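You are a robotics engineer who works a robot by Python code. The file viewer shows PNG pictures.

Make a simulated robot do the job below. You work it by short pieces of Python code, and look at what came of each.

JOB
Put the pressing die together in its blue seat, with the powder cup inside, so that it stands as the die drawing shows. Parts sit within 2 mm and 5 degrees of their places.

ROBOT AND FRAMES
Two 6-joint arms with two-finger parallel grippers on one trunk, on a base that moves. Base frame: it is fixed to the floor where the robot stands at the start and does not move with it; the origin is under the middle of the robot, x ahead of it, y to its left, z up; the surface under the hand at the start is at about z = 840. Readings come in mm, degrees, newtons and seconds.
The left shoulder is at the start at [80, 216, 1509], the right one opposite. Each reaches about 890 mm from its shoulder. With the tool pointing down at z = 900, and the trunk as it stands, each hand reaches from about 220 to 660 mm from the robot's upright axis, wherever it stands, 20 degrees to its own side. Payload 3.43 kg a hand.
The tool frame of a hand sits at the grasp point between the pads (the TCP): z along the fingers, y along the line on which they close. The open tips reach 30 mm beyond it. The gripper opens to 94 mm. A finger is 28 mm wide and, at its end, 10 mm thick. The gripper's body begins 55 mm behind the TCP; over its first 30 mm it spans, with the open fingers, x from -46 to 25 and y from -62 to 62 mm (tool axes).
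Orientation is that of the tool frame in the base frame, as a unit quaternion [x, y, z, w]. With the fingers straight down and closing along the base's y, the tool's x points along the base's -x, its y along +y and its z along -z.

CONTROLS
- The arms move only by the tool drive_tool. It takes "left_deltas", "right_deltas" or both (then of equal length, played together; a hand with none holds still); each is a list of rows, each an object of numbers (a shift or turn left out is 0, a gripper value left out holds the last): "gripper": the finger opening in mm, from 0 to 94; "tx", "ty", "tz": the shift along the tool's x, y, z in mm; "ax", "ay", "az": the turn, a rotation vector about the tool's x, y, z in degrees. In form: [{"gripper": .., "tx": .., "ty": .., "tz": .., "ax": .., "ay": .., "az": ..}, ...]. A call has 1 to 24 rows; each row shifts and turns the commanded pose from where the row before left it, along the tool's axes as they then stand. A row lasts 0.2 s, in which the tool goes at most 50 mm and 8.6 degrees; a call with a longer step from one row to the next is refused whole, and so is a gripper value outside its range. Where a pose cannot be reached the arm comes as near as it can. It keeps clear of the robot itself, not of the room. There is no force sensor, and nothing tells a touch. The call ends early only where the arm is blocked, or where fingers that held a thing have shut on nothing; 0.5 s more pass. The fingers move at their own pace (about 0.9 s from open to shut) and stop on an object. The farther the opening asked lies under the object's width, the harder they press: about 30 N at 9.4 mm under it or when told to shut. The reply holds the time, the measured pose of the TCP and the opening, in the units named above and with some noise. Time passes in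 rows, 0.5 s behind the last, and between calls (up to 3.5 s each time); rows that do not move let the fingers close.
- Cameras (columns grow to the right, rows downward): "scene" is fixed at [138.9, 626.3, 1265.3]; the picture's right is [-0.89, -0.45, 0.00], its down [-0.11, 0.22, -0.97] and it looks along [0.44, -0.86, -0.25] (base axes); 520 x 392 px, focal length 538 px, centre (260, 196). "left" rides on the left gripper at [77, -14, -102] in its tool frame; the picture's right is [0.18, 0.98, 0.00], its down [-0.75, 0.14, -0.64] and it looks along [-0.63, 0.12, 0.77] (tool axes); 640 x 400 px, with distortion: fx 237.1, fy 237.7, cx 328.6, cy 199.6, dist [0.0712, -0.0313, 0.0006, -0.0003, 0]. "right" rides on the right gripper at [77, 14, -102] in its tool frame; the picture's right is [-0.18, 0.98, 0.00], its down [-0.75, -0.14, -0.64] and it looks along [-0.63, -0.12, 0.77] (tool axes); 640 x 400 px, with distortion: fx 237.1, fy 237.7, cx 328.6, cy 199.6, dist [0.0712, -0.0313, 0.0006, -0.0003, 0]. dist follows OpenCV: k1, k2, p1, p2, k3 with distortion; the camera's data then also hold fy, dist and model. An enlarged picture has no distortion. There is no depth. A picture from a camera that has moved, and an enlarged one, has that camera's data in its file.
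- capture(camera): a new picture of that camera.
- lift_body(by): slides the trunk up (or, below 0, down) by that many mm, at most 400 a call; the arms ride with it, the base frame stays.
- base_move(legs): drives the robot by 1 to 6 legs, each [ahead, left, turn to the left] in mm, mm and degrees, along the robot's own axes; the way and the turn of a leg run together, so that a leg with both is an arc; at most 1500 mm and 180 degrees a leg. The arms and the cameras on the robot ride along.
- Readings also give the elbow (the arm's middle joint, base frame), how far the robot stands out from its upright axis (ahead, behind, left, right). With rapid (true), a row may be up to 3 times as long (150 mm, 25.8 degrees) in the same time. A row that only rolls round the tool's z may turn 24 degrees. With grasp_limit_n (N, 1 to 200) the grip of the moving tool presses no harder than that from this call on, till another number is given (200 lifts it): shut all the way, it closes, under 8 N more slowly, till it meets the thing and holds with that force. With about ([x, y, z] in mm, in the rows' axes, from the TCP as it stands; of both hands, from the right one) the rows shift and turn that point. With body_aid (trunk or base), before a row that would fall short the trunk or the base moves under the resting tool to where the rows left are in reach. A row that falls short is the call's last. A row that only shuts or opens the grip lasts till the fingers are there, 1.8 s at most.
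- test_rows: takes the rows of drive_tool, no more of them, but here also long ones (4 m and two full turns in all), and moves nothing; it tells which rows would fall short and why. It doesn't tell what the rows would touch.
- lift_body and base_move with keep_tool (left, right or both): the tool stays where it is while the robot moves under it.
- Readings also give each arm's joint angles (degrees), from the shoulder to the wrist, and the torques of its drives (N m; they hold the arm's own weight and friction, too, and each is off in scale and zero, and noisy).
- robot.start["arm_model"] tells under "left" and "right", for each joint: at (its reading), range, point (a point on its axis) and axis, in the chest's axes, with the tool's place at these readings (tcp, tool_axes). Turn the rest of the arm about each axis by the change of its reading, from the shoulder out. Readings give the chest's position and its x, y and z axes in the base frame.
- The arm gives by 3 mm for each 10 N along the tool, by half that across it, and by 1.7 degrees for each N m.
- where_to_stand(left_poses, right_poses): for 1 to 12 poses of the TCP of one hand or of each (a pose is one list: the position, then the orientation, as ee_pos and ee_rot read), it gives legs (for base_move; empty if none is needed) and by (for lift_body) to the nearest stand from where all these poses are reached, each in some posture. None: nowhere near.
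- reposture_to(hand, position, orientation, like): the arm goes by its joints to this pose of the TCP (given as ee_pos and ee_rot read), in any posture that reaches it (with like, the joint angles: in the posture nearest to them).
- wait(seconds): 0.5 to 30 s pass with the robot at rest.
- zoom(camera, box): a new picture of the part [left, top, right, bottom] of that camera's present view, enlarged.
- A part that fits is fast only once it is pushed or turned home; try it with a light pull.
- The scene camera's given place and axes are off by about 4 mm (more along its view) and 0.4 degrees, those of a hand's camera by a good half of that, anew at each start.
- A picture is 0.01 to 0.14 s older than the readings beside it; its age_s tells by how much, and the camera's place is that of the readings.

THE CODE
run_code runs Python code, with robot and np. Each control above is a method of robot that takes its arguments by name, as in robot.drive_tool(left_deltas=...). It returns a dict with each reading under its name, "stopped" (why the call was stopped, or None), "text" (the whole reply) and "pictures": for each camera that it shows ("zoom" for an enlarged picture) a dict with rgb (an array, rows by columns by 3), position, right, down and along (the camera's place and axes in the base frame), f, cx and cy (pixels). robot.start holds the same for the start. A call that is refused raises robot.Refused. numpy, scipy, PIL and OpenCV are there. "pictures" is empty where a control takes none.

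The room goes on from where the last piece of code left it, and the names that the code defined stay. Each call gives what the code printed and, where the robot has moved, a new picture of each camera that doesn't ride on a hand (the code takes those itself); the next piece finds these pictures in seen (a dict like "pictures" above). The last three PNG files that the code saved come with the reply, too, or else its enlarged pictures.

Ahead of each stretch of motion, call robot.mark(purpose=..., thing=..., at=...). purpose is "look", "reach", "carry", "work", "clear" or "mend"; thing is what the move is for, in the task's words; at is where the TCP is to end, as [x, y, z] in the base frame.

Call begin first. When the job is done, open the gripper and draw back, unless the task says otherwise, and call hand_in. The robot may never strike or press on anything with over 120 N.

Request:
begin()

```text
The code runs in /workdir/runs/start0.
t: 0.0
left_ee_pos: [590.8, -86.1, 1142.0]
left_ee_rot: [0.0, 1.0, 0.0, 0.0]
left_width: 94.0
left_joint angles: [-30.6, 44.5, 0.0, 65.1, 0.0, -109.6, 30.6]
left_joint torques: [-0.59, 20.92, 0.59, 7.56, 0.05, -0.04, 0.14]
left_elbow: [322.9, 71.5, 1276.1]
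right_ee_pos: [394.0, -512.6, 1059.9]
right_ee_rot: [0.0, 1.0, 0.0, 0.001]
right_width: 94.0
right_joint angles: [43.4, 14.8, 0.0, 99.5, 0.0, -114.4, -43.4]
right_joint torques: [-0.18, 13.75, 0.43, 6.36, -0.06, 0.0, 0.02]
right_elbow: [173.7, -302.7, 1168.8]
trunk travel left (down, up): [-840.0, 0.0]
robot x, y, heading: [4.1, 3.1, -0.0]
stands out: [642.0, 332.0, 311.0, 575.0]
chest position: [0.4, -0.8, 1508.2]
chest axes: [[1.0, 0.0, -0.0002], [0.0, 1.0, 0.0001], [0.0002, -0.0001, 1.0]]
at 0 s; pictures: scene
```

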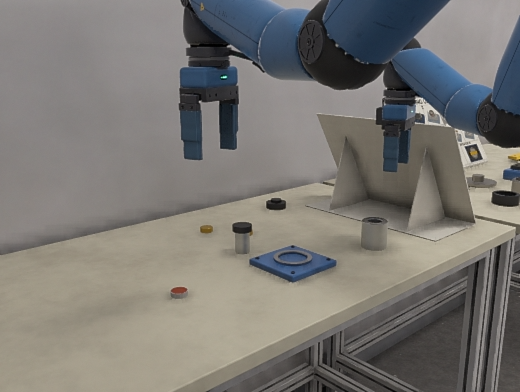

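```python
from PIL import Image
import json
print(robot.start.keys())
print(robot.start['text'])
print(json.dumps(robot.start['arm_model']))
def save(p,name):
    Image.fromarray(np.asarray(p['rgb']).astype(np.uint8)).save(name)
for c in ['left','right']:
    r=robot.capture(camera=c); p=r['pictures'][c]; save(p,c+'.png'); print({k:v for k,v in p.items() if k!='rgb'})
r=robot.zoom(camera='scene',box=[150,170,410,330]); save(r['pictures']['zoom'],'z.png');print({k:v for k,v in r['pictures']['zoom'].items() if k!='rgb'})
```

```text
dict_keys(['stopped', 'text', 't', 'left_ee_pos', 'left_ee_rot', 'left_width', 'left_joint angles', 'left_joint torques', 'left_elbow', 'right_ee_pos', 'right_ee_rot', 'right_width', 'right_joint angles', 'right_joint torques', 'right_elbow', 'trunk travel left (down, up)', 'robot x, y, heading', 'stands out', 'chest position', 'chest axes', 'pictures', 'arm_model'])
t: 0.0
left_ee_pos: [590.8, -86.1, 1142.0]
left_ee_rot: [0.0, 1.0, 0.0, 0.0]
left_width: 94.0
left_joint angles: [-30.6, 44.5, 0.0, 65.1, 0.0, -109.6, 30.6]
left_joint torques: [-0.59, 20.92, 0.59, 7.56, 0.05, -0.04, 0.14]
left_elbow: [322.9, 71.5, 1276.1]
right_ee_pos: [394.0, -512.6, 1059.9]
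right_ee_rot: [0.0, 1.0, 0.0, 0.001]
right_width: 94.0
right_joint angles: [43.4, 14.8, 0.0, 99.5, 0.0, -114.4, -43.4]
right_joint torques: [-0.18, 13.75, 0.43, 6.36, -0.06, 0.0, 0.02]
right_elbow: [173.7, -302.7, 1168.8]
trunk travel left (down, up): [-840.0, 0.0]
robot x, y, heading: [4.1, 3.1, -0.0]
stands out: [642.0, 332.0, 311.0, 575.0]
chest position: [0.4, -0.8, 1508.2]
chest axes: [[1.0, 0.0, -0.0002], [0.0, 1.0, 0.0001], [0.0002, -0.0001, 1.0]]
{"left": {"at": [-30.58, 44.47, 0.0, 65.13, 0.0, -109.6, 30.59], "range": [[-107.0, 107.0], [-66.0, 124.0], [0.0, 0.0], [2.0, 147.0], [-164.0, 164.0], [-115.0, 115.0], [-172.0, 172.0]], "point": [[79.6, 215.8, 102.1], [79.6, 215.8, 0.2], [145.2, 177.1, -77.4], [321.0, 73.2, -232.4], [414.1, 18.1, -233.2], [589.2, -85.3, -160.7], [589.2, -85.4, -230.7]], "axis": [[-0.0002, 0.0001, 1.0], [-0.5088, -0.8609, 0.0], [0.0, 0.0, 0.0], [-0.5088, -0.8609, 0.0], [-0.8109, 0.4793, -0.3357], [-0.5088, -0.8609, 0.0], [-0.0002, 0.0001, 1.0]], "slides": [false, false, false, false, false, false, false], "tcp": [589.3, -85.4, -365.7], "tool_axes": [[-1.0, -0.0002, -0.0002], [-0.0002, 1.0, -0.0001], [0.0002, -0.0001, -1.0]]}, "right": {"at": [43.4, 14.82, 0.0, 99.55, -0.01, -114.36, -43.4], "range": [[-107.0, 107.0], [-66.0, 124.0], [0.0, 0.0], [2.0, 147.0], [-164.0, 164.0], [-115.0, 115.0], [-172.0, 172.0]], "point": [[79.6, -215.4, 102.1], [79.6, -215.4, 0.3], [99.9, -234.5, -104.8], [173.1, -303.7, -340.6], [251.4, -377.8, -332.4], [394.3, -513.0, -243.3], [394.3, -513.0, -313.3]], "axis": [[0.0002, -0.0001, -1.0], [-0.6871, -0.7266, -0.0001], [0.0, 0.0, 0.0], [-0.6871, -0.7266, -0.0001], [0.6618, -0.6258, 0.4128], [-0.6871, -0.7266, 0.0], [0.0002, -0.0002, -1.0]], "slides": [false, false, false, false, false, false, false], "tcp": [394.4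, -513.0, -448.3], "tool_axes": [[-1.0, 0.0001, -0.0002], [0.0001, 1.0, -0.0002], [0.0002, -0.0002, -1.0]]}}
{'position': array([ 511.9,  -99.6, 1243.7]), 'right': array([-1.849e-01,  9.828e-01,  9.000e-04]), 'down': array([0.7533, 0.1412, 0.6423]), 'along': array([ 0.6311,  0.1194, -0.7665]), 'f': 237.1, 'cx': 328.6, 'cy': 199.6, 'fy': 237.7, 'dist': array([ 0.0712, -0.0313,  0.0006, -0.0003,  0.    ]), 'model': 'radial', 'age_s': 0.101}
{'position': array([ 317.1, -498.7, 1162.4]), 'right': array([1.840e-01, 9.829e-01, 3.000e-04]), 'down': array([ 0.7541, -0.1413,  0.6415]), 'along': array([ 0.6305, -0.1178, -0.7672]), 'f': 237.1, 'cx': 328.6, 'cy': 199.6, 'fy': 237.7, 'dist': array([ 0.0712, -0.0313,  0.0006, -0.0003,  0.    ]), 'model': 'radial', 'age_s': 0.079}
{'position': array([ 138.9,  626.3, 1265.3]), 'right': array([-0.8908, -0.4545,  0.    ]), 'down': array([-0.1141,  0.2237, -0.968 ]), 'along': array([ 0.4399, -0.8622, -0.2511]), 'f': 1077.0, 'cx': 220.0, 'cy': 88.0, 'age_s': 0.103}
at 0 s; pictures: left.png, right.png, z.png
```

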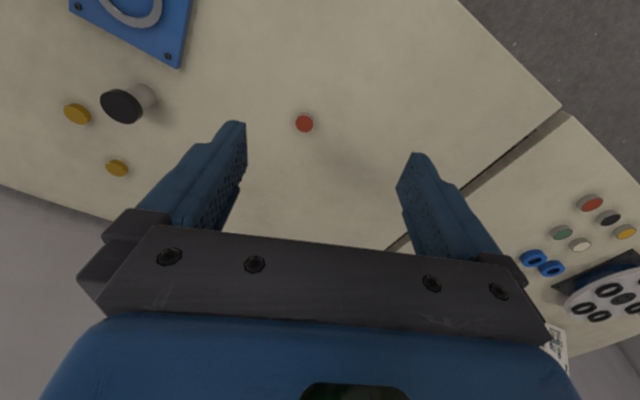

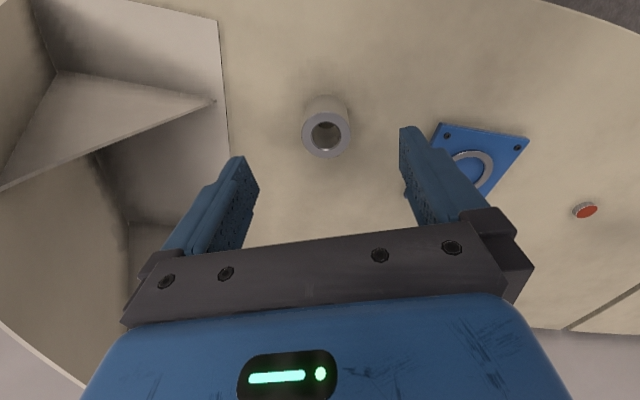

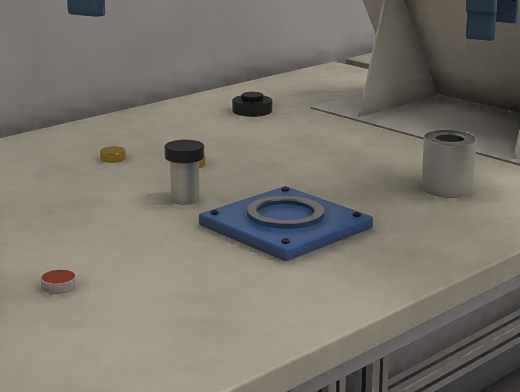

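```python
def zoom(c,box,name):
    r=robot.zoom(camera=c,box=box); p=r['pictures']['zoom']; save(p,name); return p
p=zoom('scene',[300,80,520,250],'z1.png'); print(p['rgb'].shape)
p=zoom('scene',[400,85,520,215],'z2.png')
p=zoom('right',[0,0,320,400],'z3.png'); print(p['rgb'].shape)
```

```text
(392, 520, 3)
(397, 640, 3)
at 0 s; pictures: z1.png, z2.png, z3.png
```

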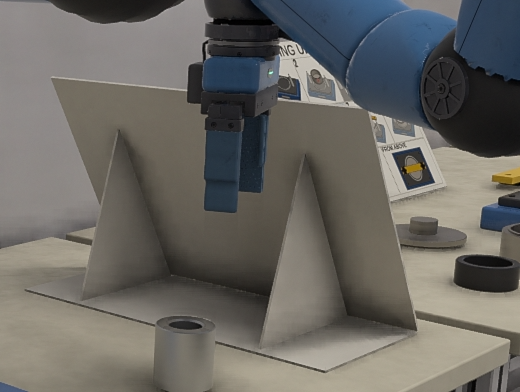

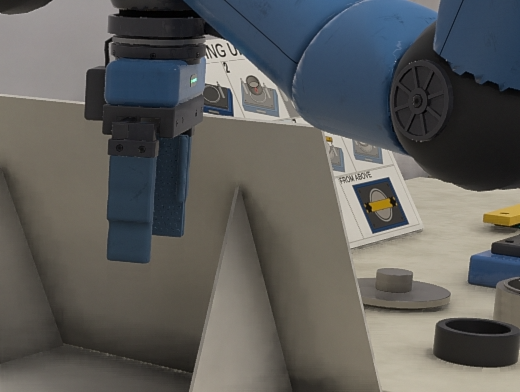

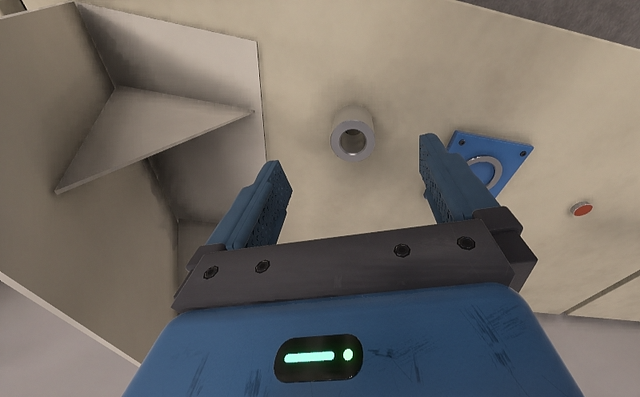

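```python
import cv2
from scipy.spatial.transform import Rotation as Rot
def ray(p,u,v):
    if 'dist' in p and p['dist'] is not None:
        K=np.array([[p['f'],0,p['cx']],[0,p.get('fy',p['f']),p['cy']],[0,0,1.]])
        x,y=cv2.undistortPointsIter(np.array([[[u,v]]],float),K,np.array(p['dist']),None,None,(3,100,1e-9))[0,0]
    else:
        x=(u-p['cx'])/p['f']; y=(v-p['cy'])/p.get('fy',p['f'])
    d=np.array(p['along'])+x*np.array(p['right'])+y*np.array(p['down'])
    return np.array(p['position'],float),d/np.linalg.norm(d)
def hit(p,u,v,z=840):
    o,d=ray(p,u,v); return o+d*(z-o[2])/d[2]
def proj(p,X):
    X=np.atleast_2d(X)-np.array(p['position'])
    c=np.stack([X@np.array(p['right']),X@np.array(p['down']),X@np.array(p['along'])],1)
    if 'dist' in p and p['dist'] is not None:
        K=np.array([[p['f'],0,p['cx']],[0,p.get('fy',p['f']),p['cy']],[0,0,1.]])
        return cv2.projectPoints(c,np.zeros(3),np.zeros(3),K,np.array(p['dist']))[0][:,0]
    return np.stack([p['cx']+p['f']*c[:,0]/c[:,2],p['cy']+p.get('fy',p['f'])*c[:,1]/c[:,2]],1)
def tri(*rays):
    A=np.zeros((3,3));b=np.zeros(3)
    for o,d in rays:
        M=np.eye(3)-np.outer(d,d);A+=M;b+=M@o
    X=np.linalg.solve(A,b)
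    return X,[np.linalg.norm(np.cross(X-o,d)) for o,d in rays]
np.set_printoptions(precision=2,suppress=True,linewidth=150)
S0=robot.start['pictures']['scene']
L0=robot.capture(camera='left')['pictures']['left']
R0=robot.capture(camera='right')['pictures']['right']
z1=zoom('scene',[300,80,520,250],'z1.png')
for n,uv in dict(b1=(25,289),b2=(327,371),b3=(417,331),tabcorner=(509,340),sleevebot=(185,388)).items(): print(n,hit(z1,*uv))
for n,uv in dict(b2=(217,20),gus=(213,101)).items(): print(n,hit(R0,*uv))
print('gusset top',tri(ray(z1,305,153),ray(R0,1,190)))
for n,uv in dict(cup=(179,294),g1=(206,231),pl=(242,250),base=(276,207),seat=(292,265),sl=(374,245)).items(): print(n,hit(S0,*uv))
print('cup',tri(ray(S0,179,290),ray(L0,304,124),ray(R0,586,211)))
print('sleeve top',tri(ray(S0,374.5,220),ray(R0,326,135)))
print('pl top',tri(ray(S0,242,225),ray(L0,120,107)))
a=zoom('scene',[160,200,270,310],'z2.png')
a=zoom('scene',[235,180,345,290],'z3.png')
a=zoom('left',[500,280,620,400],'z4.png')
```

```text
b1 [ 715.19 -797.25  840.  ]
b2 [ 316.78 -645.74  840.  ]
b3 [ 249.08 -834.5   840.  ]
tabcorner [ 154.17 -845.49  840.  ]
sleevebot [ 433.59 -529.04  840.  ]
b2 [ 316.06 -619.05  840.  ]
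gus [ 391.4  -664.62  840.  ]
gusset top (array([ 363.39, -688.16, 1057.52]), [np.float64(0.29925189897898535), np.float64(0.2992518989789937)])
cup [ 689.49 -123.36  840.  ]
g1 [ 845.64 -460.04  840.  ]
pl [ 698.65 -380.94  840.  ]
base [ 784.37 -741.47  840.  ]
seat [ 561.04 -349.33  840.  ]
sl [ 441.01 -549.94  840.  ]
cup (array([ 680.93, -113.07,  850.72]), [np.float64(3.010939258117051), np.float64(3.272034877040073), np.float64(2.875450268162423)])
sleeve top (array([ 434.14, -522.94,  908.15]), [np.float64(2.1219488294199067), np.float64(2.1219488294199382)])
pl top (array([ 680.45, -352.57,  909.92]), [np.float64(1.6438307174004656), np.float64(1.643830717400563)])
at 0 s; pictures: z2.png, z3.png, z4.png
```

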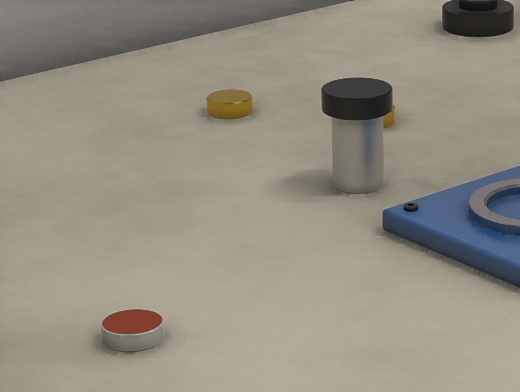

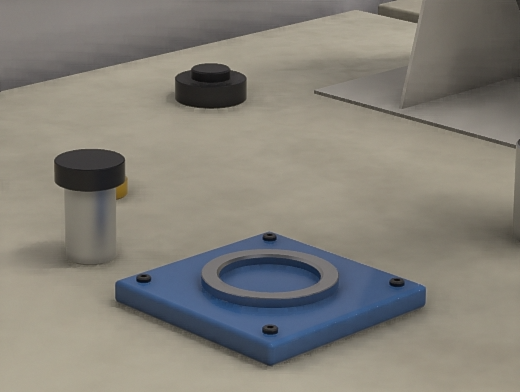

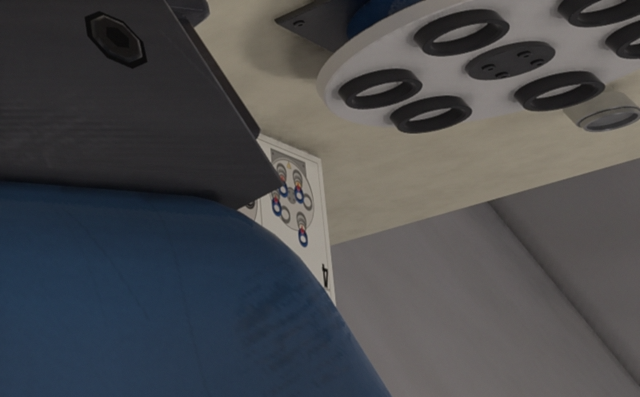

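```python
ZT=846
b1=hit(z1,25,289,ZT+2);b2=hit(z1,327,370,ZT+2);b3=hit(z1,417,330,ZT+2)
U=(b1-b2);print(b1,b2,b3,np.linalg.norm(U));U/=np.linalg.norm(U);V=np.array([-U[1],U[0],0]);print(U,V)
gt=np.array([363.39,-688.16,1057.52])
w=gt-b3; w-=U*(w@U); w/=np.linalg.norm(w); n=np.cross(U,w); print('w',w,'n',n)
def hitpl(p,u,v,P,n):
    o,d=ray(p,u,v); return o+d*((P-o)@n)/(d@n)
t1=hitpl(z1,51,77,b3,n);t2=hitpl(z1,367,108,b3,n);print(t1,t2,np.linalg.norm(t1-t2),np.linalg.norm(t2-b3))
board=np.array([b3,b3+(t1-t2),t1,t2])
for uv in [(516,232),(210,385),(0,254),(320,181)]:
    X=hit(S0,*uv,ZT);print(X,X@U,X@V)
for uv in [(460,0),(561,104),(385,248),(0,185),(110,220)]:
    X=hit(L0,*uv,ZT);print('L',X,X@U,X@V)
for nme,uv in dict(g1=(117,168),g2=(77,114)).items():
    X=hit(L0,*uv,ZT+8);print(nme,X,X@U,X@V)
X=hit(S0,276,206,ZT);print('base',X,X@U,X@V)
q=[0,1,0,0]
print(robot.where_to_stand(right_poses=[[775,-720,870]+q,[555,-335,900]+q,[434,-523,900]+q,[830,-440,870]+q]))
```

```text
[ 704.35 -770.48  848.  ] [ 313.96 -624.98  848.  ] [ 247.41 -811.    848.  ] 416.6236586202292
[ 0.94 -0.35  0.  ] [0.35 0.94 0.  ]
w [0.21 0.56 0.8 ] n [-0.28 -0.75  0.6 ]
[ 672.08 -757.7  1114.94] [ 297.23 -617.32 1115.79] 400.27905077747545 334.2213814473894
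[ 150.57 -785.44  846.  ] 415.3928780095854 -683.4033198109811
[481.36 100.09 846.  ] 416.09401237451596 261.8983724514606
[1150.94 -103.68  846.  ] 1114.6775446764675 304.79370682414134
[  782.11 -1093.04   846.  ] 1114.587601468372 -751.0827130969117
L [487.94  64.34 846.  ] 434.745760968303 230.6885407458186
L [576.43 289.22 846.  ] 439.13297583938004 472.3196637722932
L [974.16 138.   846.  ] 864.633144568173 469.5171664081603
L [ 923.37 -698.84  846.  ] 1109.2917974916645 -332.363061609333
L [ 989.13 -512.71  846.  ] 1105.9063308672366 -134.98837213249334
g1 [ 829.79 -441.14  854.  ] 931.5995680124465 -123.57077884090734
g2 [ 731.68 -466.18  854.  ] 848.4179237054199 -181.3011683945644
base [ 779.85 -731.83  846.  ] 986.326420420126 -413.4055667826529
{'stopped': None, 'text': 'legs: None\nby: None', 'legs': None, 'by': None, 'pictures': {}}
at 0 s; pictures: scene
```

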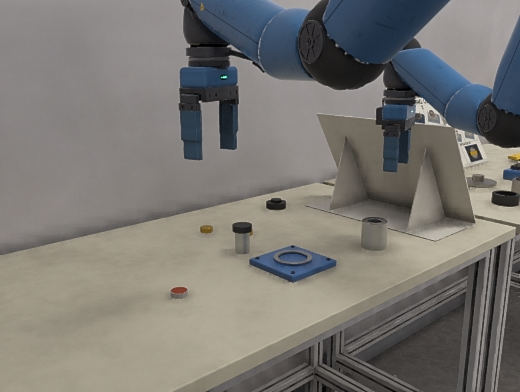

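```python
def Tool(r,h): return np.array(r[h+'_ee_pos'],float),Rot.from_quat(r[h+'_ee_rot']).as_matrix()
st=robot.start
CAM={}
for h,p in (('left',L0),('right',R0)):
    P,Rm=Tool(st,h)
    CAM[h]=(Rm.T@(p['position']-P),Rm.T@np.stack([p['right'],p['down'],p['along']],1))
    print(h,CAM[h])
def fakecam(h,P,Rm):
    t,Rc=CAM[h]; A=Rm@Rc
    d={k:v for k,v in R0.items() if k!='rgb'}
    d.update(position=P+Rm@t,right=A[:,0],down=A[:,1],along=A[:,2]);return d
DOWN=np.diag([-1.,1,-1])
def ori(yaw,pitch=0,roll=0):
    # pitch>0: fingers lean forward (away from the camera side)
    return Rot.from_euler('z',yaw,degrees=True).as_matrix()@Rot.from_euler('y',-pitch,degrees=True).as_matrix()@Rot.from_euler('x',roll,degrees=True).as_matrix()@DOWN
maskR=np.zeros((400,640),np.uint8)
cv2.fillPoly(maskR,[np.array([(80,400),(120,322),(142,262),(205,185),(232,155),(246,155),(260,190),(243,248),(417,227),(399,170),(399,126),(420,126),(447,150),(505,210),(535,266),(517,305),(585,400)])],1)
bd=np.array([[249,-834,840],[635,-978,840],[680,-770,1115],[297,-625,1115]],float)
g=np.array([bd[0]*(1-a)*(1-b)+bd[1]*a*(1-b)+bd[2]*a*b+bd[3]*(1-a)*b for a in np.linspace(0,1,11) for b in np.linspace(0,1,9)])
res=[]
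for x in (300,350,400,450,500,550):
 for y in (-650,-700,-750,-800):
  for z in (1200,1250,1300):
   for yaw in (-60,-40,-20,0,20):
    for pit in (0,15,30,45):
     P=np.array([x,y,z],float);Rm=ori(yaw,pit)
     W=P-205*Rm[:,2]
     dd=np.linalg.norm(W-[80,-216,1509])
     if dd>660: continue
     c=fakecam('right',P,Rm)
     dz=(g-c['position'])@c['along']
     if dz.min()<100: continue
     uv=proj(c,g)
     ok=(uv[:,0]>5)&(uv[:,0]<635)&(uv[:,1]>5)&(uv[:,1]<395)
     ui=np.clip(uv.astype(int),0,[639,399])
     ok&=maskR[ui[:,1],ui[:,0]]==0
     v=c['position']-g.mean(0)
     res.append((ok.mean(),np.degrees(np.arcsin(v@n/np.linalg.norm(v))),np.linalg.norm(v),dd,x,y,z,yaw,pit))
res.sort(key=lambda r:-(r[0]*100+r[1]*0.5))
for r in res[:20]: print(np.array(r))
```

```text
left (array([  78.9,  -13.5, -101.7]), array([[ 0.18, -0.75, -0.63],
       [ 0.98,  0.14,  0.12],
       [-0.  , -0.64,  0.77]]))
right (array([  76.69,   13.9 , -102.65]), array([[-0.18, -0.76, -0.63],
       [ 0.98, -0.14, -0.12],
       [ 0.  , -0.64,  0.77]]))
[   0.89   42.61  466.67  643.41  350.   -800.   1300.     20.      0.  ]
[   0.87   42.39  489.37  624.08  300.   -800.   1300.     20.      0.  ]
[   0.86   43.02  481.49  625.82  300.   -800.   1300.     20.     15.  ]
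[   0.85   42.68  440.63  628.69  300.   -800.   1250.     20.     15.  ]
[   0.97   18.21  515.95  449.45  300.   -650.   1300.    -20.     15.  ]
[   0.86   39.23  489.43  624.08  300.   -800.   1300.      0.      0.  ]
[   0.97   15.95  478.04  453.43  300.   -650.   1250.    -20.     15.  ]
[   0.88   33.43  493.56  577.56  300.   -750.   1300.      0.      0.  ]
[   0.92   24.24  483.71  554.23  350.   -700.   1300.    -20.      0.  ]
[   0.9    27.79  502.66  531.67  300.   -700.   1300.      0.      0.  ]
[   0.96   15.    488.68  539.23  400.   -650.   1300.    -40.      0.  ]
[   0.94   18.76  500.58  511.15  350.   -650.   1300.    -20.      0.  ]
[   0.98    9.78  481.15  603.96  500.   -650.   1300.    -60.      0.  ]
[   0.91   23.49  498.78  496.07  300.   -700.   1300.    -20.     15.  ]
[   0.83   39.29  466.74  643.41  350.   -800.   1300.      0.      0.  ]
[   0.95   15.04  517.21  438.41  300.   -650.   1300.    -40.     15.  ]
[   0.9    24.91  504.71  531.67  300.   -700.   1300.    -20.      0.  ]
[   0.84   36.48  468.12  598.39  350.   -750.   1300.     20.      0.  ]
[   0.87   30.06  471.57  598.39  350.   -750.   1300.    -20.      0.  ]
[   0.86   31.8   445.85  562.8   300.   -750.   1250.      0.     15.  ]
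at 0 s; pictures: none, as the robot has not moved
```

```python
def pose(P,Rm): return [float(a) for a in P]+[float(a) for a in Rot.from_matrix(Rm).as_quat()]
for h in ('right','left'):
  for pit in (0,20,35,50):
    print(h,pit,robot.where_to_stand(**{h+'_poses':[pose([780,-732,870],ori(-25,pit))]})['text'])
for h in ('right','left'):
  for pit in (0,30):
    print(h,pit,'g1',robot.where_to_stand(**{h+'_poses':[pose([835,-445,870],ori(-25,pit))]})['text'])
res=[]
for x in (300,350,400,450,500):
 for y in (-650,-700,-750,-800):
  for z in (1200,1250,1300):
   for yaw in (20,35,50,70):
    for pit in (0,15,30):
     P=np.array([x,y,z],float);Rm=ori(yaw,pit)
     W=P-205*Rm[:,2]
     dd=np.linalg.norm(W-[80,-216,1509])
     if dd>660: continue
     c=fakecam('right',P,Rm)
     dz=(g-c['position'])@c['along']
     if dz.min()<100: continue
     uv=proj(c,g)
     ok=(uv[:,0]>5)&(uv[:,0]<635)&(uv[:,1]>5)&(uv[:,1]<395)
     ui=np.clip(uv.astype(int),0,[639,399])
     ok&=maskR[ui[:,1],ui[:,0]]==0
     v=c['position']-g.mean(0)
     res.append((ok.mean(),np.degrees(np.arcsin(v@n/np.linalg.norm(v))),np.linalg.norm(v),dd,x,y,z,yaw,pit))
res.sort(key=lambda r:-(r[0]*100+r[1]*0.5))
for r in res[:20]: print(np.array(r))
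```

```text
right 0 legs: [[150.0, -375.0, 0.0], [0.0, 0.0, 30.0]]
by: -200.0
right 20 legs: [[225.0, -225.0, 0.0]]
by: -200.0
right 35 legs: [[225.0, -225.0, 0.0]]
by: -200.0
right 50 legs: [[150.0, -150.0, 0.0]]
by: -300.0
left 0 legs: [[150.0, -375.0, 0.0], [0.0, 0.0, -90.0]]
by: -200.0
left 20 legs: [[150.0, -375.0, 0.0], [0.0, 0.0, -60.0]]
by: -300.0
left 35 legs: [[150.0, -450.0, 0.0], [0.0, 0.0, -30.0]]
by: -300.0
left 50 legs: [[150.0, -375.0, 0.0], [0.0, 0.0, -30.0]]
by: -400.0
right 0 g1 legs: [[225.0, -150.0, 0.0], [0.0, 0.0, 15.0]]
by: -200.0
right 30 g1 legs: [[225.0, 0.0, 0.0]]
by: -200.0
left 0 g1 legs: [[150.0, -300.0, 0.0], [0.0, 0.0, -60.0]]
by: -200.0
left 30 g1 legs: [[225.0, -300.0, 0.0], [0.0, 0.0, -15.0]]
by: -200.0
[   0.93   49.12  476.33  624.08  300.   -800.   1300.     70.      0.  ]
[   0.92   49.83  432.29  626.4   300.   -800.   1250.     70.      0.  ]
[   0.89   49.22  457.1   643.41  350.   -800.   1300.     70.      0.  ]
[   0.91   43.1   472.05  577.56  300.   -750.   1300.     70.      0.  ]
[   0.9    43.21  427.57  580.06  300.   -750.   1250.     70.      0.  ]
[   0.86   50.32  411.    645.66  350.   -800.   1250.     70.      0.  ]
[   0.89   42.61  466.67  643.41  350.   -800.   1300.     20.      0.  ]
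[   0.85   50.46  389.69  632.67  300.   -800.   1200.     70.      0.  ]
[   0.88   43.15  384.45  586.83  300.   -750.   1200.     70.      0.  ]
[   0.85   47.11  462.34  643.41  350.   -800.   1300.     50.      0.  ]
[   0.86   45.    465.1   643.41  350.   -800.   1300.     35.      0.  ]
[   0.87   42.39  489.37  624.08  300.   -800.   1300.     20.      0.  ]
[   0.86   43.02  481.49  625.82  300.   -800.   1300.     20.     15.  ]
[   0.83   46.86  483.51  624.08  300.   -800.   1300.     50.      0.  ]
[   0.85   42.68  440.63  628.69  300.   -800.   1250.     20.     15.  ]
[   0.79   51.53  365.93  651.75  350.   -800.   1200.     70.      0.  ]
[   0.8    47.83  416.83  645.66  350.   -800.   1250.     50.      0.  ]
[   0.86   35.    483.91  531.67  300.   -700.   1300.     50.      0.  ]
[   0.82   42.97  452.64  598.39  350.   -750.   1300.     70.      0.  ]
[   0.83   40.93  481.12  577.56  300.   -750.   1300.     50.      0.  ]
at 0 s; pictures: scene
```

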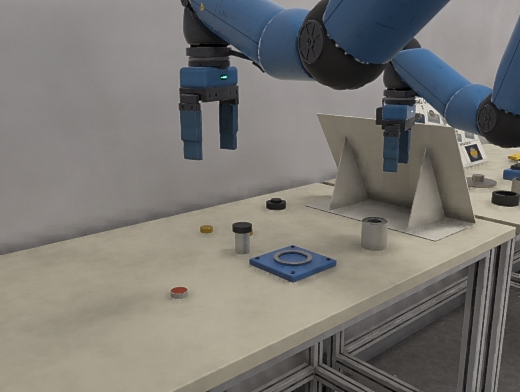

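```python
rng=np.random.default_rng(0)
res=[]
for i in range(40000):
     x,y,z=rng.uniform([200,-850,1200],[500,-620,1330]); yaw,pit,ro=rng.uniform([-60,-10,-30],[80,45,30])
     P=np.array([x,y,z],float);Rm=ori(yaw,pit,ro)
     W=P-205*Rm[:,2]
     dd=np.linalg.norm(W-[80,-216,1509])
     if dd>660 or dd<540: continue
     c=fakecam('right',P,Rm)
     dz=(g-c['position'])@c['along']
     if dz.min()<100: continue
     uv=proj(c,g)
     ok=(uv[:,0]>5)&(uv[:,0]<635)&(uv[:,1]>5)&(uv[:,1]<395)
     ui=np.clip(uv.astype(int),0,[639,399])
     ok&=maskR[ui[:,1],ui[:,0]]==0
     v=c['position']-g.mean(0)
     ang=np.degrees(Rot.from_matrix(DOWN.T@Rm).magnitude())
     res.append((ok.mean(),np.degrees(np.arcsin(v@n/np.linalg.norm(v))),ang,np.linalg.norm(v),dd,x,y,z,yaw,pit,ro))
res.sort(key=lambda r:-(r[0]*200+r[1]*0.5-r[2]*0.15))
for r in res[:12]: print(np.array(r))
a=zoom('scene',[250,220,520,392],'z1.png')
```

```text
[   1.     38.6    29.56  526.5   648.35  222.99 -798.83 1296.9   -17.22   13.7    22.09]
[   0.99   35.63   17.21  515.6   609.74  284.47 -763.87 1321.35  -11.14    6.89   11.89]
[   0.99   32.04   15.85  561.03  545.48  200.42 -741.79 1316.63   -5.68   13.97    5.66]
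[   0.97   39.99   16.88  560.19  609.5   207.73 -802.13 1328.      6.27   15.09    3.53]
[   0.99   33.86   25.62  549.68  591.72  203.37 -759.15 1307.12  -15.59   13.85   17.03]
[   0.98   34.18   19.26  554.96  569.01  203.91 -751.79 1316.04   -1.23   17.25    8.7 ]
[   1.     28.7    30.35  558.42  541.65  214.99 -714.99 1320.18  -22.24   14.93   17.74]
[   0.98   33.04   19.18  507.4   576.15  250.53 -750.26 1289.87   -8.57   14.38   10.56]
[   0.98   36.62   32.22  513.57  632.24  226.85 -786.92 1285.68  -18.21   18.35   22.65]
[   0.97   38.32   25.33  521.59  646.16  262.65 -784.9  1315.86  -16.66    4.79   19.25]
[   0.97   39.05   30.    494.57  658.73  274.81 -795.26 1294.56  -19.44    9.47   22.62]
[   0.97   38.09   30.43  513.92  655.62  209.44 -796.34 1267.13  -16.73   12.36   24.26]
at 0 s; pictures: z1.png
```

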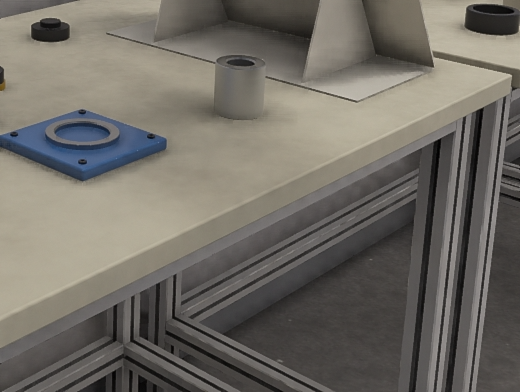

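```python
from scipy.spatial.transform import Slerp
from scipy.special import comb
state=dict(st)
CMD={h:Tool(st,h) for h in ('left','right')}
def bez(pts,N=200):
    pts=np.array(pts,float);k=len(pts)-1;t=np.linspace(0,1,N)[:,None]
    return sum(comb(k,i)*t**i*(1-t)**(k-i)*pts[i] for i in range(k+1))
def ease(n,a=2.0):
    # trapezoid speed profile over n rows
    t=np.arange(n)+0.5
    v=np.minimum(1,np.minimum(t,n-t)/a)
    return np.cumsum(v)/v.sum()
def plan(P0,Ra,curve,Rb,vmax=42,wmax=7.5,rot=(0,1),g=None,n=None):
    curve=np.array(curve);s=np.r_[0,np.cumsum(np.linalg.norm(np.diff(curve,axis=0),axis=1))];L=s[-1]
    rv=Rot.from_matrix(Ra.T@Rb).as_rotvec()
    k=n or 1
    while True:
        e=ease(k)
        Ps=np.stack([np.interp(e*L,s,curve[:,i]) for i in range(3)],1)
        f=np.clip((e-rot[0])/(rot[1]-rot[0]),0,1)
        if np.diff(np.r_[0,e]).max()*L<=vmax and np.diff(np.r_[0,f]).max()*np.degrees(np.linalg.norm(rv))<=wmax: break
        k+=1
    out=[]
    for i in range(k):
        gi=None if g is None else g[0]+(g[1]-g[0])*min(1,e[i]/0.8)
        out.append((Ps[i],Ra@Rot.from_rotvec(rv*f[i]).as_matrix(),gi))
    return out
def torows(P,Rm,wps):
    rows=[]
    for Q,Rq,gi in wps:
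        t=Rm.T@(Q-P);a=Rot.from_matrix(Rm.T@Rq).as_rotvec(degrees=True)
        r=dict(tx=float(t[0]),ty=float(t[1]),tz=float(t[2]),ax=float(a[0]),ay=float(a[1]),az=float(a[2]))
        if gi is not None: r['gripper']=float(gi)
        rows.append(r);P,Rm=Q,Rq
    return rows
def report(r,h):
    P,Rm=Tool(r,h)
    print('t',r['t'],'stopped',r['stopped'],h,P,'cmd',CMD[h][0],'rot err',Rot.from_matrix(Rm@CMD[h][1].T).as_rotvec(degrees=True),'w',r[h+'_width'])
    print('  joints',r[h+'_joint angles'],'torq',r[h+'_joint torques'],'elbow',r[h+'_elbow'],'chest',r['chest position'])
def run(h,wps,**kw):
    global state
    rows=torows(*CMD[h],wps)
    assert len(rows)<=24,len(rows)
    r=robot.drive_tool(**{h+'_deltas':rows},**kw)
    CMD[h]=(wps[-1][0].copy(),wps[-1][1].copy());state=r;report(r,h);return r
def test(h,wps):
    rows=torows(*CMD[h],wps);print(len(rows),'rows')
    r=robot.test_rows(**{h+'_deltas':rows});print(r['text']);return r
P0,Ra=CMD['right'];Pl=np.array([270,-775,1310.])
wps=plan(P0,Ra,bez([P0,P0+[-5,0,130],[350,-540,1290],Pl]),ori(-10,10,12),rot=(0.15,1))
r=test('right',wps);print(r.keys())
```

```text
13 rows
right hand would fall short: row 1, 2, 3, 4, 5, 6, 7, 8, 9, 10 (row 1: joint 5 at its end (1 is at the shoulder); short by 5.0 mm and 0.0 degrees; no clear posture reaches the last pose from here; it does with the tool turned by [-23.0, -17.0, -8.0] degrees about the base axes; with body_aid the robot looks for a place from which the rows are in reach)
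dict_keys(['stopped', 'text', 'right hand would fall short', 'pictures'])
at 0 s; pictures: scene
```

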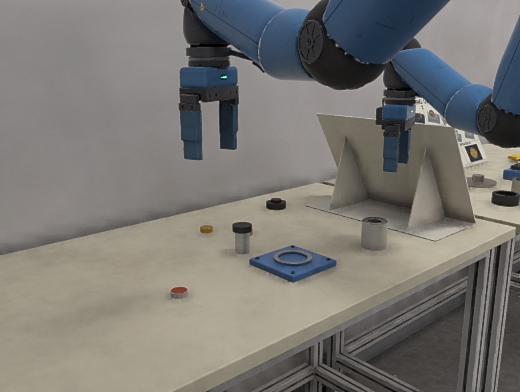

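```python
AM=robot.start['arm_model']
def rv2m(a,th):
    K=np.array([[0,-a[2],a[1]],[a[2],0,-a[0]],[-a[1],a[0],0]]);return np.eye(3)+np.sin(th)*K+(1-np.cos(th))*K@K
AMn={h:{k:np.array(v,float) for k,v in AM[h].items()} for h in AM}
JI=[0,1,3,4,5,6]
def fk(h,q):
    m=AMn[h];Rr=np.eye(3);t=np.zeros(3);pts=[];axs=[]
    for i in JI:
        a=m['axis'][i]/np.linalg.norm(m['axis'][i]);p=m['point'][i]
        pts.append(Rr@p+t);axs.append(Rr@a)
        Ri=rv2m(a,np.radians(q[i]-m['at'][i]));t=t+Rr@(p-Ri@p);Rr=Rr@Ri
    return Rr@m['tcp']+t,Rr@m['tool_axes'].T,np.array(pts),np.array(axs)
def chest(r=None):
    r=r or state
    return np.array(r['chest position'],float),np.array(r['chest axes'],float).T
def ik(h,P,Rm,q0=None,ch=None):
    C,Rc=ch or chest()
    P=Rc.T@(np.array(P)-C);Rm=Rc.T@Rm
    q=np.array(q0 if q0 is not None else state[h+'_joint angles'],float)
    for it in range(60):
        p,r,pts,axs=fk(h,q)
        e=np.r_[P-p,300*Rot.from_matrix(Rm@r.T).as_rotvec()]
        if np.linalg.norm(e)<0.05:break
        J=np.concatenate([np.cross(axs,p-pts),300*axs],1).T
        dq=np.linalg.solve(J.T@J+25*np.eye(6),J.T@e);m=np.abs(dq).max()
        if m>0.3:dq*=0.3/m
        q[JI]+=np.degrees(dq)
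    rg=AMn[h]['range'][JI]
    marg=np.minimum(q[JI]-rg[:,0],rg[:,1]-q[JI]).min()
    return q,np.linalg.norm(e),marg,pts@Rc.T+C
def chk(h,wps,ch=None,q=None,verbose=True):
    worst=1e9
    for P,Rm,gi in wps:
        q,e,m,pts=ik(h,P,Rm,q,ch);worst=min(worst,m if e<1 else -99)
        if verbose: print(P.round(0),q[JI].round(0),'e %.1f m %.0f'%(e,m),'elb',pts[2].round(0),'wr',pts[4].round(0))
    return worst
chk('right',wps)
res=[]
for i in range(30000):
     x,y,z=rng.uniform([150,-900,1190],[500,-620,1330]); yaw,pit,ro=rng.uniform([-80,-10,-45],[80,50,30])
     P=np.array([x,y,z],float);Rm=ori(yaw,pit,ro)
     W=P-205*Rm[:,2]
     dd=np.linalg.norm(W-[80,-216,1509])
     if dd>670 or dd<520: continue
     c=fakecam('right',P,Rm)
     dz=(g-c['position'])@c['along']
     if dz.min()<100: continue
     uv=proj(c,g)
     ok=(uv[:,0]>5)&(uv[:,0]<635)&(uv[:,1]>5)&(uv[:,1]<395)
     ui=np.clip(uv.astype(int),0,[639,399])
     ok&=maskR[ui[:,1],ui[:,0]]==0
     if ok.mean()<0.93: continue
     v=c['position']-g.mean(0)
     ang=np.degrees(Rot.from_matrix(DOWN.T@Rm).magnitude())
     q,e,m,pts=ik('right',P,Rm)
     if e>1 or m<4: continue
     res.append((ok.mean(),np.degrees(np.arcsin(v@n/np.linalg.norm(v))),ang,np.linalg.norm(v),dd,x,y,z,yaw,pit,ro,m))
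res.sort(key=lambda r:-(r[0]*200+r[1]*0.5-r[2]*0.15))
for r in res[:12]: print(np.array(r))
```

```text
[ 394. -513. 1070.] [  43.   15.  101.    0. -116.  -43.] e 0.0 m -1 elb [ 174. -305. 1168.] wr [ 393. -513. 1275.]
[ 391. -514. 1099.] [  44.   17.  105.    0. -121.  -44.] e 0.0 m -6 elb [ 181. -313. 1172.] wr [ 391. -514. 1304.]
[ 386. -518. 1139.] [  45.   19.  108.    1. -128.  -44.] e 0.0 m -13 elb [ 190. -326. 1179.] wr [ 384. -520. 1344.]
[ 378. -528. 1176.] [  47.   23.  111.    3. -134.  -44.] e 0.0 m -19 elb [ 199. -345. 1189.] wr [ 372. -533. 1381.]
[ 367. -544. 1210.] [  51.   27.  111.    6. -138.  -44.] e 0.0 m -23 elb [ 205. -369. 1202.] wr [ 356. -554. 1415.]
[ 354. -568. 1239.] [  55.   31.  110.    9. -142.  -44.] e 0.0 m -27 elb [ 207. -396. 1218.] wr [ 339. -582. 1443.]
[ 339. -597. 1262.] [  59.   36.  107.   12. -143.  -45.] e 0.0 m -28 elb [ 205. -424. 1236.] wr [ 320. -615. 1465.]
[ 325. -630. 1279.] [  63.   40.  102.   14. -143.  -46.] e 0.0 m -28 elb [ 199. -450. 1255.] wr [ 301. -651. 1481.]
[ 310. -665. 1291.] [  67.   44.   95.   16. -142.  -48.] e 0.0 m -27 elb [ 190. -474. 1276.] wr [ 282. -690. 1492.]
[ 296. -701. 1300.] [  70.   49.   87.   18. -139.  -50.] e 0.0 m -24 elb [ 180. -496. 1298.] wr [ 264. -730. 1500.]
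[ 283. -738. 1306.] [  73.   54.   77.   18. -135.  -53.] e 0.0 m -20 elb [ 170. -517. 1324.] wr [ 246. -770. 1505.]
[ 273. -766. 1309.] [  75.   58.   69.   18. -132.  -55.] e 0.0 m -17 elb [ 163. -533. 1348.] wr [ 233. -801. 1507.]
[ 270. -775. 1310.] [  76.   60.   65.   18. -130.  -56.] e 0.0 m -15 elb [ 160. -537. 1357.] wr [ 228. -811. 1507.]
[   0.94   48.58   80.45  498.46  634.34  189.98 -859.07 1227.59   72.53    7.36  -42.56   14.4 ]
[   0.95   25.5    78.64  469.28  667.43  488.17 -758.64 1329.64  -74.67   -4.36   23.26    7.63]
[   0.97    1.05   66.49  406.35  541.5   488.99 -639.39 1213.93  -65.76   13.54   10.03    4.12]
[   0.99   -2.17   83.34  395.92  530.78  478.16 -661.3  1223.32  -79.31   27.38   -0.76   10.02]
[   0.96    2.46   80.22  422.68  522.52  484.91 -654.53 1245.74  -79.62   18.88   13.28    5.87]
[   0.94    7.47   77.3   438.76  533.05  499.56 -667.51 1279.32  -76.19   17.09   22.92    7.05]
[   0.94   -1.7    82.59  355.8   585.58  485.1  -693.45 1195.51  -76.86   24.69   -9.67   13.85]
[   0.95  -12.52   95.16  371.25  560.49  468.98 -641.61 1190.53  -79.7    37.41  -22.03   12.  ]
at 0 s; pictures: none, as the robot has not moved
```

```python
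res=[]
for i in range(40000):
     x,y,z=rng.uniform([150,-900,1170],[480,-700,1290]); yaw,pit,ro=rng.uniform([-20,-25,-45],[110,40,10])
     P=np.array([x,y,z],float);Rm=ori(yaw,pit,ro)
     W=P-205*Rm[:,2]
     dd=np.linalg.norm(W-[80,-216,1509])
     if dd>672 or dd<540: continue
     c=fakecam('right',P,Rm)
     dz=(g-c['position'])@c['along']
     if dz.min()<100: continue
     uv=proj(c,g)
     ok=(uv[:,0]>5)&(uv[:,0]<635)&(uv[:,1]>5)&(uv[:,1]<395)
     ui=np.clip(uv.astype(int),0,[639,399])
     ok&=maskR[ui[:,1],ui[:,0]]==0
     if ok.mean()<0.9: continue
     v=c['position']-g.mean(0)
     ang=np.degrees(Rot.from_matrix(DOWN.T@Rm).magnitude())
     q,e,m,pts=ik('right',P,Rm)
     if e>1 or m<3: continue
     res.append((ok.mean(),np.degrees(np.arcsin(v@n/np.linalg.norm(v))),ang,np.linalg.norm(v),dd,x,y,z,yaw,pit,ro,m))
res.sort(key=lambda r:-(r[0]*200+r[1]*0.3-r[2]*0.15))
for r in res[:16]: print(np.array(r))
def showlook(P,Rm,name):
    im=R0['rgb'].copy();c=fakecam('right',np.array(P,float),Rm)
    for u,v in proj(c,g): cv2.circle(im,(int(u),int(v)),2,(255,0,0),-1)
    Image.fromarray(im).save(name)
showlook(res[0][5:8],ori(*res[0][8:11]),'z1.png')
```

```text
[   0.96   52.87   81.26  527.12  663.46  183.55 -863.42 1269.18   79.12   10.11  -27.83    7.13]
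[   0.93   45.11   26.25  538.26  670.15  187.93 -865.09 1278.8    11.12   23.71    0.92    6.41]
[   0.98   43.12   93.34  546.98  549.89  162.1  -803.79 1277.2    80.25   -9.3   -44.31    7.87]
[   0.96   51.95   87.58  548.32  662.98  152.09 -874.84 1260.95   83.25    3.91  -33.52    5.44]
[   0.94   42.44   50.22  516.73  629.82  158.1  -831.53 1220.29   45.17   22.31  -19.32    4.34]
[   0.95   51.56   83.82  527.81  642.67  172.69 -857.07 1258.75   81.15    3.8   -26.24    5.78]
[   0.95   54.27   91.1   521.18  649.88  203.86 -872.48 1272.14   85.89   -0.66  -33.23    7.28]
[   0.95   51.04   88.57  523.67  625.8   200.87 -849.51 1281.33   82.04    2.29  -38.79    7.66]
[   0.93   51.86   63.61  538.48  669.84  184.68 -887.21 1270.89   60.12   15.34  -26.86   14.19]
[   0.92   52.78   55.22  453.76  656.65  365.68 -855.85 1288.17   53.43   -1.36  -13.73   15.3 ]
[   0.94   55.59   88.18  471.27  643.08  263.13 -852.04 1262.04   86.3    -0.25  -19.97    8.04]
[   0.96   36.54   79.08  426.81  605.03  468.3  -749.66 1286.19   76.45  -15.29   -7.83    6.81]
[   0.93   54.63   76.82  469.5   649.05  276.49 -841.93 1271.61   76.61    1.69   -7.41    3.84]
[   0.93   55.52   79.37  410.34  667.31  332.21 -827.36 1240.1    79.37    2.09   -1.77    9.38]
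[   0.96   45.07   99.09  507.03  541.95  207.91 -801.29 1266.08   89.03  -16.02  -33.17    6.94]
[   0.93   36.85   43.88  539.27  540.94  154.4  -802.41 1248.36   35.41   13.54  -27.4     4.58]
at 0 s; pictures: z1.png
```

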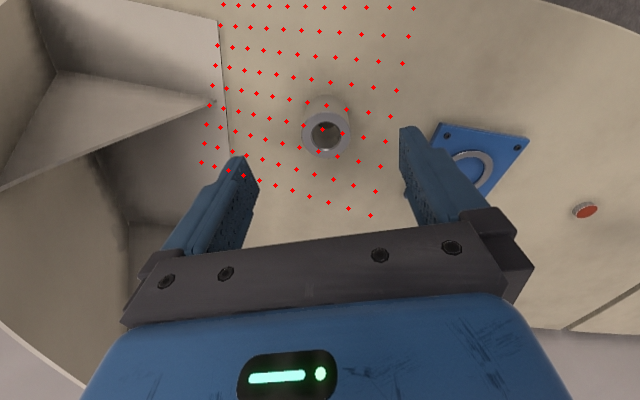

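```python
showlook([190,-860,1275],ori(11,22,-2),'z1.png')
showlook([200,-840,1280],ori(50,12,-30),'z2.png')
showlook([200,-830,1280],ori(78,-1,-36),'z3.png')
def jpath(h,qs,n):
    # bezier in joint space -> tool poses
    Q=bez(qs,400);C,Rc=chest()
    Ps=[];Rs=[]
    for q in Q:
        p,r,_,_=fk(h,q);Ps.append(Rc@p+C);Rs.append(Rc@r)
    Ps=np.array(Ps)
    ds=np.maximum(np.linalg.norm(np.diff(Ps,axis=0),axis=1)/50,np.array([Rot.from_matrix(Rs[i].T@Rs[i+1]).magnitude() for i in range(len(Q)-1)])*57.3/8.6)
    s=np.r_[0,np.cumsum(ds)];print('min rows',s[-1])
    idx=np.round(np.interp(ease(n)*s[-1],s,np.arange(len(Q)))).astype(int)
    return [(Ps[i],Rot.from_matrix(Rs[i]).as_matrix(),None) for i in idx]
q0=np.array(st['right_joint angles'])
for P,o in (([190,-860,1275],(11,22,-2)),([200,-840,1280],(50,12,-30)),([200,-830,1280],(78,-1,-36))):
    print(ik('right',P,ori(*o))[:3])
```

```text
(array([  87.08,   64.36,    0.  ,   46.79,   23.64, -110.55,  -89.17]), np.float64(0.0010367595647864563), np.float64(4.452017763078658))
(array([  88.27,   50.42,    0.  ,   73.74,   31.25, -108.14, -120.86]), np.float64(0.0002308236445178994), np.float64(6.860343970850337))
(array([  89.73,   49.7 ,    0.  ,   73.66,   37.22, -109.2 , -150.97]), np.float64(0.008505852599596733), np.float64(5.803419500568424))
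at 0 s; pictures: z1.png, z2.png, z3.png
```

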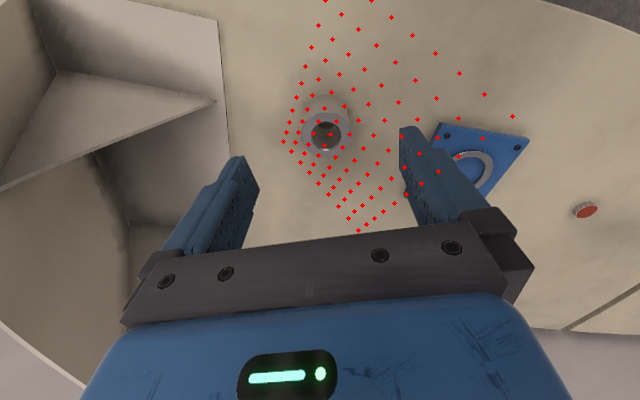

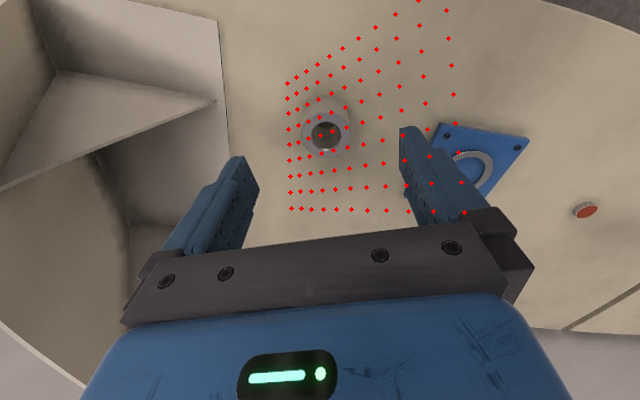

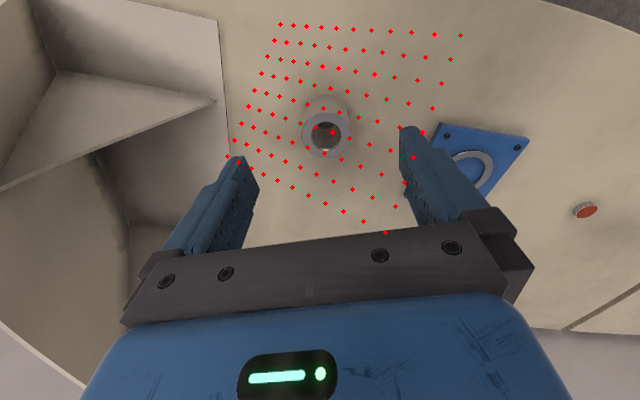

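```python
def handpts(h,P,Rm,w=94):
    L=[]
    for sx in (-14,14):
        for sy in (-1,1): L.append([sx,sy*(w/2+10),30]);L.append([sx,sy*(w/2+18),-20])
    for x in (-46,25):
        for y in (-62,62): L.append([x,y,-55])
    sy=14 if h=='right' else -14
    for y in (-25,25): L.append([105,sy+y,-100]);L.append([70,sy+y,-80])
    return P+np.array(L)@Rm.T
gd=np.array([bd[0]*(1-a)*(1-b)+bd[1]*a*(1-b)+bd[2]*a*b+bd[3]*(1-a)*b for a in np.linspace(0,1,41) for b in np.linspace(0,1,31)])
def clear(h,wps,ch=None,q=None):
    for P,Rm,_ in wps:
        q,e,m,pts=ik(h,P,Rm,q,ch)
        hp=handpts(h,P,Rm)
        arm=np.concatenate([np.linspace(pts[1],pts[2],10),np.linspace(pts[2],pts[4],10)])
        print(P.round(0),q[JI].round(0),'e%.1f m%.0f'%(e,m),'hand %.0f arm %.0f'%(np.linalg.norm(hp[:,None]-gd,axis=2).min(),np.linalg.norm(arm[:,None]-gd,axis=2).min()),'elb',pts[2].round(0),'low %.0f'%hp[:,2].min())
ql=ik('right',[195,-835,1275],ori(80,1,-37))[0];print(ql)
qa=q0.copy();qa[1]=35;qa[3]=96;qa[5]=-106;qa[6]=-60;qa[4]=5
qb=ql.copy();qb[0]=58;qb[1]=47;qb[3]=82;qb[4]=22;qb[6]=-105
wps=jpath('right',[q0,qa,qb,ql],17)
clear('right',wps);test('right',wps);
```

```text
[  90.67   51.52    0.     68.5    39.1  -109.08 -153.47]
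min rows 12.274710299695553
[ 401. -519. 1065.] [  43.   16.   99.    0. -114.  -44.] e0.0 m1 hand 70 arm 207 elb [ 177. -308. 1170.] low 1035
[ 419. -534. 1084.] [  44.   19.   99.    1. -113.  -47.] e0.0 m2 hand 64 arm 216 elb [ 189. -320. 1176.] low 1051
[ 442. -555. 1111.] [  44.   22.   98.    3. -112.  -51.] e0.0 m3 hand 57 arm 224 elb [ 204. -336. 1188.] low 1075
[ 460. -579. 1140.] [  45.   26.   96.    5. -110.  -57.] e0.0 m5 hand 46 arm 228 elb [ 217. -355. 1201.] low 1100
[ 471. -602. 1165.] [  47.   30.   94.    7. -110.  -64.] e0.0 m5 hand 43 arm 230 elb [ 226. -373. 1214.] low 1123
[ 475. -627. 1189.] [  49.   34.   92.   10. -109.  -72.] e0.0 m6 hand 57 arm 229 elb [ 231. -392. 1228.] low 1144
[ 471. -653. 1209.] [  52.   37.   90.   13. -109.  -80.] e0.0 m6 hand 75 arm 227 elb [ 231. -412. 1241.] low 1162
[ 460. -679. 1225.] [  56.   40.   87.   16. -109.  -89.] e0.0 m6 hand 66 arm 226 elb [ 227. -431. 1253.] low 1176
[ 441. -707. 1240.] [  60.   42.   84.   19. -109.  -98.] e0.0 m6 hand 75 arm 227 elb [ 217. -451. 1266.] low 1189
[ 414. -735. 1251.] [  64.   45.   82.   23. -109. -108.] e0.0 m6 hand 94 arm 231 elb [ 202. -469. 1277.] low 1198
[ 383. -759. 1259.] [  69.   46.   79.   26. -109. -117.] e0.0 m6 hand 117 arm 238 elb [ 185. -485. 1286.] low 1205
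[ 349. -781. 1265.] [  73.   48.   77.   29. -109. -125.] e0.0 m6 hand 143 arm 249 elb [ 165. -497. 1293.] low 1209
[ 311. -799. 1269.] [  78.   49.   74.   32. -109. -133.] e0.0 m6 hand 172 arm 263 elb [ 143. -508. 1299.] low 1213
[ 274. -814. 1272.] [  82.   50.   72.   34. -109. -140.] e0.0 m6 hand 196 arm 278 elb [ 122. -515. 1304.] low 1214
[ 235. -826. 1274.] [  86.   51.   70.   37. -109. -147.] e0.0 m6 hand 220 arm 295 elb [  99. -520. 1308.] low 1216
[ 204. -833. 1275.] [  90.   51.   69.   39. -109. -152.] e0.0 m6 hand 239 arm 309 elb [  82. -523. 1311.] low 1216
[ 195. -835. 1275.] [  91.   52.   69.   39. -109. -153.] e0.0 m6 hand 245 arm 313 elb [  76. -523. 1312.] low 1217
17 rows
every row is in reach
at 0 s; pictures: scene
```

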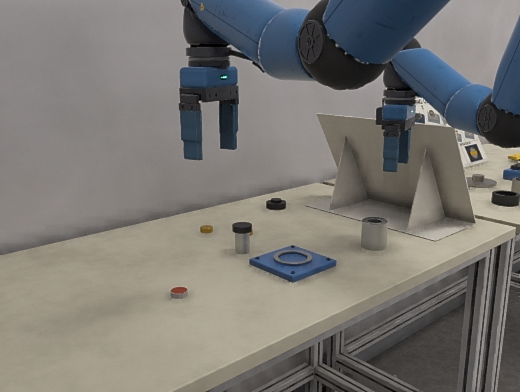

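```python
for i in range(4):
    r=robot.capture(camera='left');p=r['pictures']['left'];print(p['position'],p['along']*100)
print(r.keys(),r['text'])
PIC={}
def zs(c,uv,half,key):
    asp=392/520 if c=='scene' else 400/640
    box=[uv[0]-half,uv[1]-half*asp,uv[0]+half,uv[1]+half*asp]
    W,H=(520,392) if c=='scene' else (640,400)
    dx=max(0,-box[0])-max(0,box[2]-W);dy=max(0,-box[1])-max(0,box[3]-H)
    box=[int(round(a)) for a in (box[0]+dx,box[1]+dy,box[2]+dx,box[3]+dy)]
    p=robot.zoom(camera=c,box=box)['pictures']['zoom'];PIC[key]=p;return p
def sheet(keys,name,cols=2):
    ims=[np.asarray(PIC[k]['rgb'] if isinstance(k,str) else k) for k in keys]
    H=max(i.shape[0] for i in ims);W=max(i.shape[1] for i in ims);rows=-(-len(ims)//cols)
    o=np.zeros((rows*H,cols*W,3),np.uint8)
    for j,i in enumerate(ims): o[j//cols*H:j//cols*H+i.shape[0],j%cols*W:j%cols*W+i.shape[1]]=i
    Image.fromarray(o).save(name)
for k,uv,hf in (('cup',(179,292),40),('g1',(224,238),40),('base',(276,204),40),('seat',(292,263),46),('sleeve',(374,233),40)): zs('scene',uv,hf,'S_'+k)
for k,uv,hf in (('cup',(304,124),45),('g1',(117,168),50),('pl',(110,108),60),('seat',(132,38),70)): zs('left',uv,hf,'L0_'+k)
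for k,uv,hf in (('cup',(586,211),50),('sleeve',(326,128),55),('seat',(480,160),65)): zs('right',uv,hf,'R0_'+k)
PIC['L0']=L0;PIC['R0']=R0
for k,p in PIC.items(): print(k,p['rgb'].shape,p['position'],p['along'],p['f'],p['cx'],p['cy'])
sheet(['S_cup','S_g1','S_base','S_seat','S_sleeve'],'z1.png',3);sheet(['L0_cup','L0_g1','L0_pl','L0_seat'],'z2.png');sheet(['R0_cup','R0_sleeve','R0_seat'],'z3.png')
```

```text
[ 511.9  -99.6 1243.7] [ 63.11  11.94 -76.65]
[ 511.9  -99.6 1243.7] [ 63.11  11.94 -76.65]
[ 511.9  -99.6 1243.7] [ 63.11  11.94 -76.65]
[ 511.9  -99.6 1243.7] [ 63.11  11.94 -76.65]
dict_keys(['stopped', 'text', 'taken', 'pictures']) taken
S_cup (392, 520, 3) [ 138.9  626.3 1265.3] [ 0.44 -0.86 -0.25] 3500.3 786.5 -428.0
S_g1 (392, 520, 3) [ 138.9  626.3 1265.3] [ 0.44 -0.86 -0.25] 3500.3 494.0 -77.0
S_base (392, 520, 3) [ 138.9  626.3 1265.3] [ 0.44 -0.86 -0.25] 3500.3 156.0 144.0
S_seat (392, 520, 3) [ 138.9  626.3 1265.3] [ 0.44 -0.86 -0.25] 3015.6 80.8 -179.2
S_sleeve (392, 520, 3) [ 138.9  626.3 1265.3] [ 0.44 -0.86 -0.25] 3500.3 -481.0 -44.5
L0_cup (397, 640, 3) [ 511.9  -99.6 1243.7] [ 0.63  0.12 -0.77] 1698.3 494.3 732.9
L0_g1 (397, 640, 3) [ 511.9  -99.6 1243.7] [ 0.63  0.12 -0.77] 1565.0 1667.5 401.2
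L0_pl (397, 640, 3) [ 511.9  -99.6 1243.7] [ 0.63  0.12 -0.77] 1278.8 1459.1 675.0
L0_seat (397, 640, 3) [ 511.9  -99.6 1243.7] [ 0.63  0.12 -0.77] 1075.1 1186.8 883.5
R0_cup (397, 640, 3) [ 317.1 -498.7 1162.4] [ 0.63 -0.12 -0.77] 1559.8 -1318.3 127.3
R0_sleeve (397, 640, 3) [ 317.1 -498.7 1162.4] [ 0.63 -0.12 -0.77] 1386.0 334.9 611.4
R0_seat (397, 640, 3) [ 317.1 -498.7 1162.4] [ 0.63 -0.12 -0.77] 1166.7 -403.7 390.1
L0 (400, 640, 3) [ 511.9  -99.6 1243.7] [ 0.63  0.12 -0.77] 237.1 328.6 199.6
R0 (400, 640, 3) [ 317.1 -498.7 1162.4] [ 0.63 -0.12 -0.77] 237.1 328.6 199.6
at 0 s; pictures: z1.png, z2.png, z3.png
```

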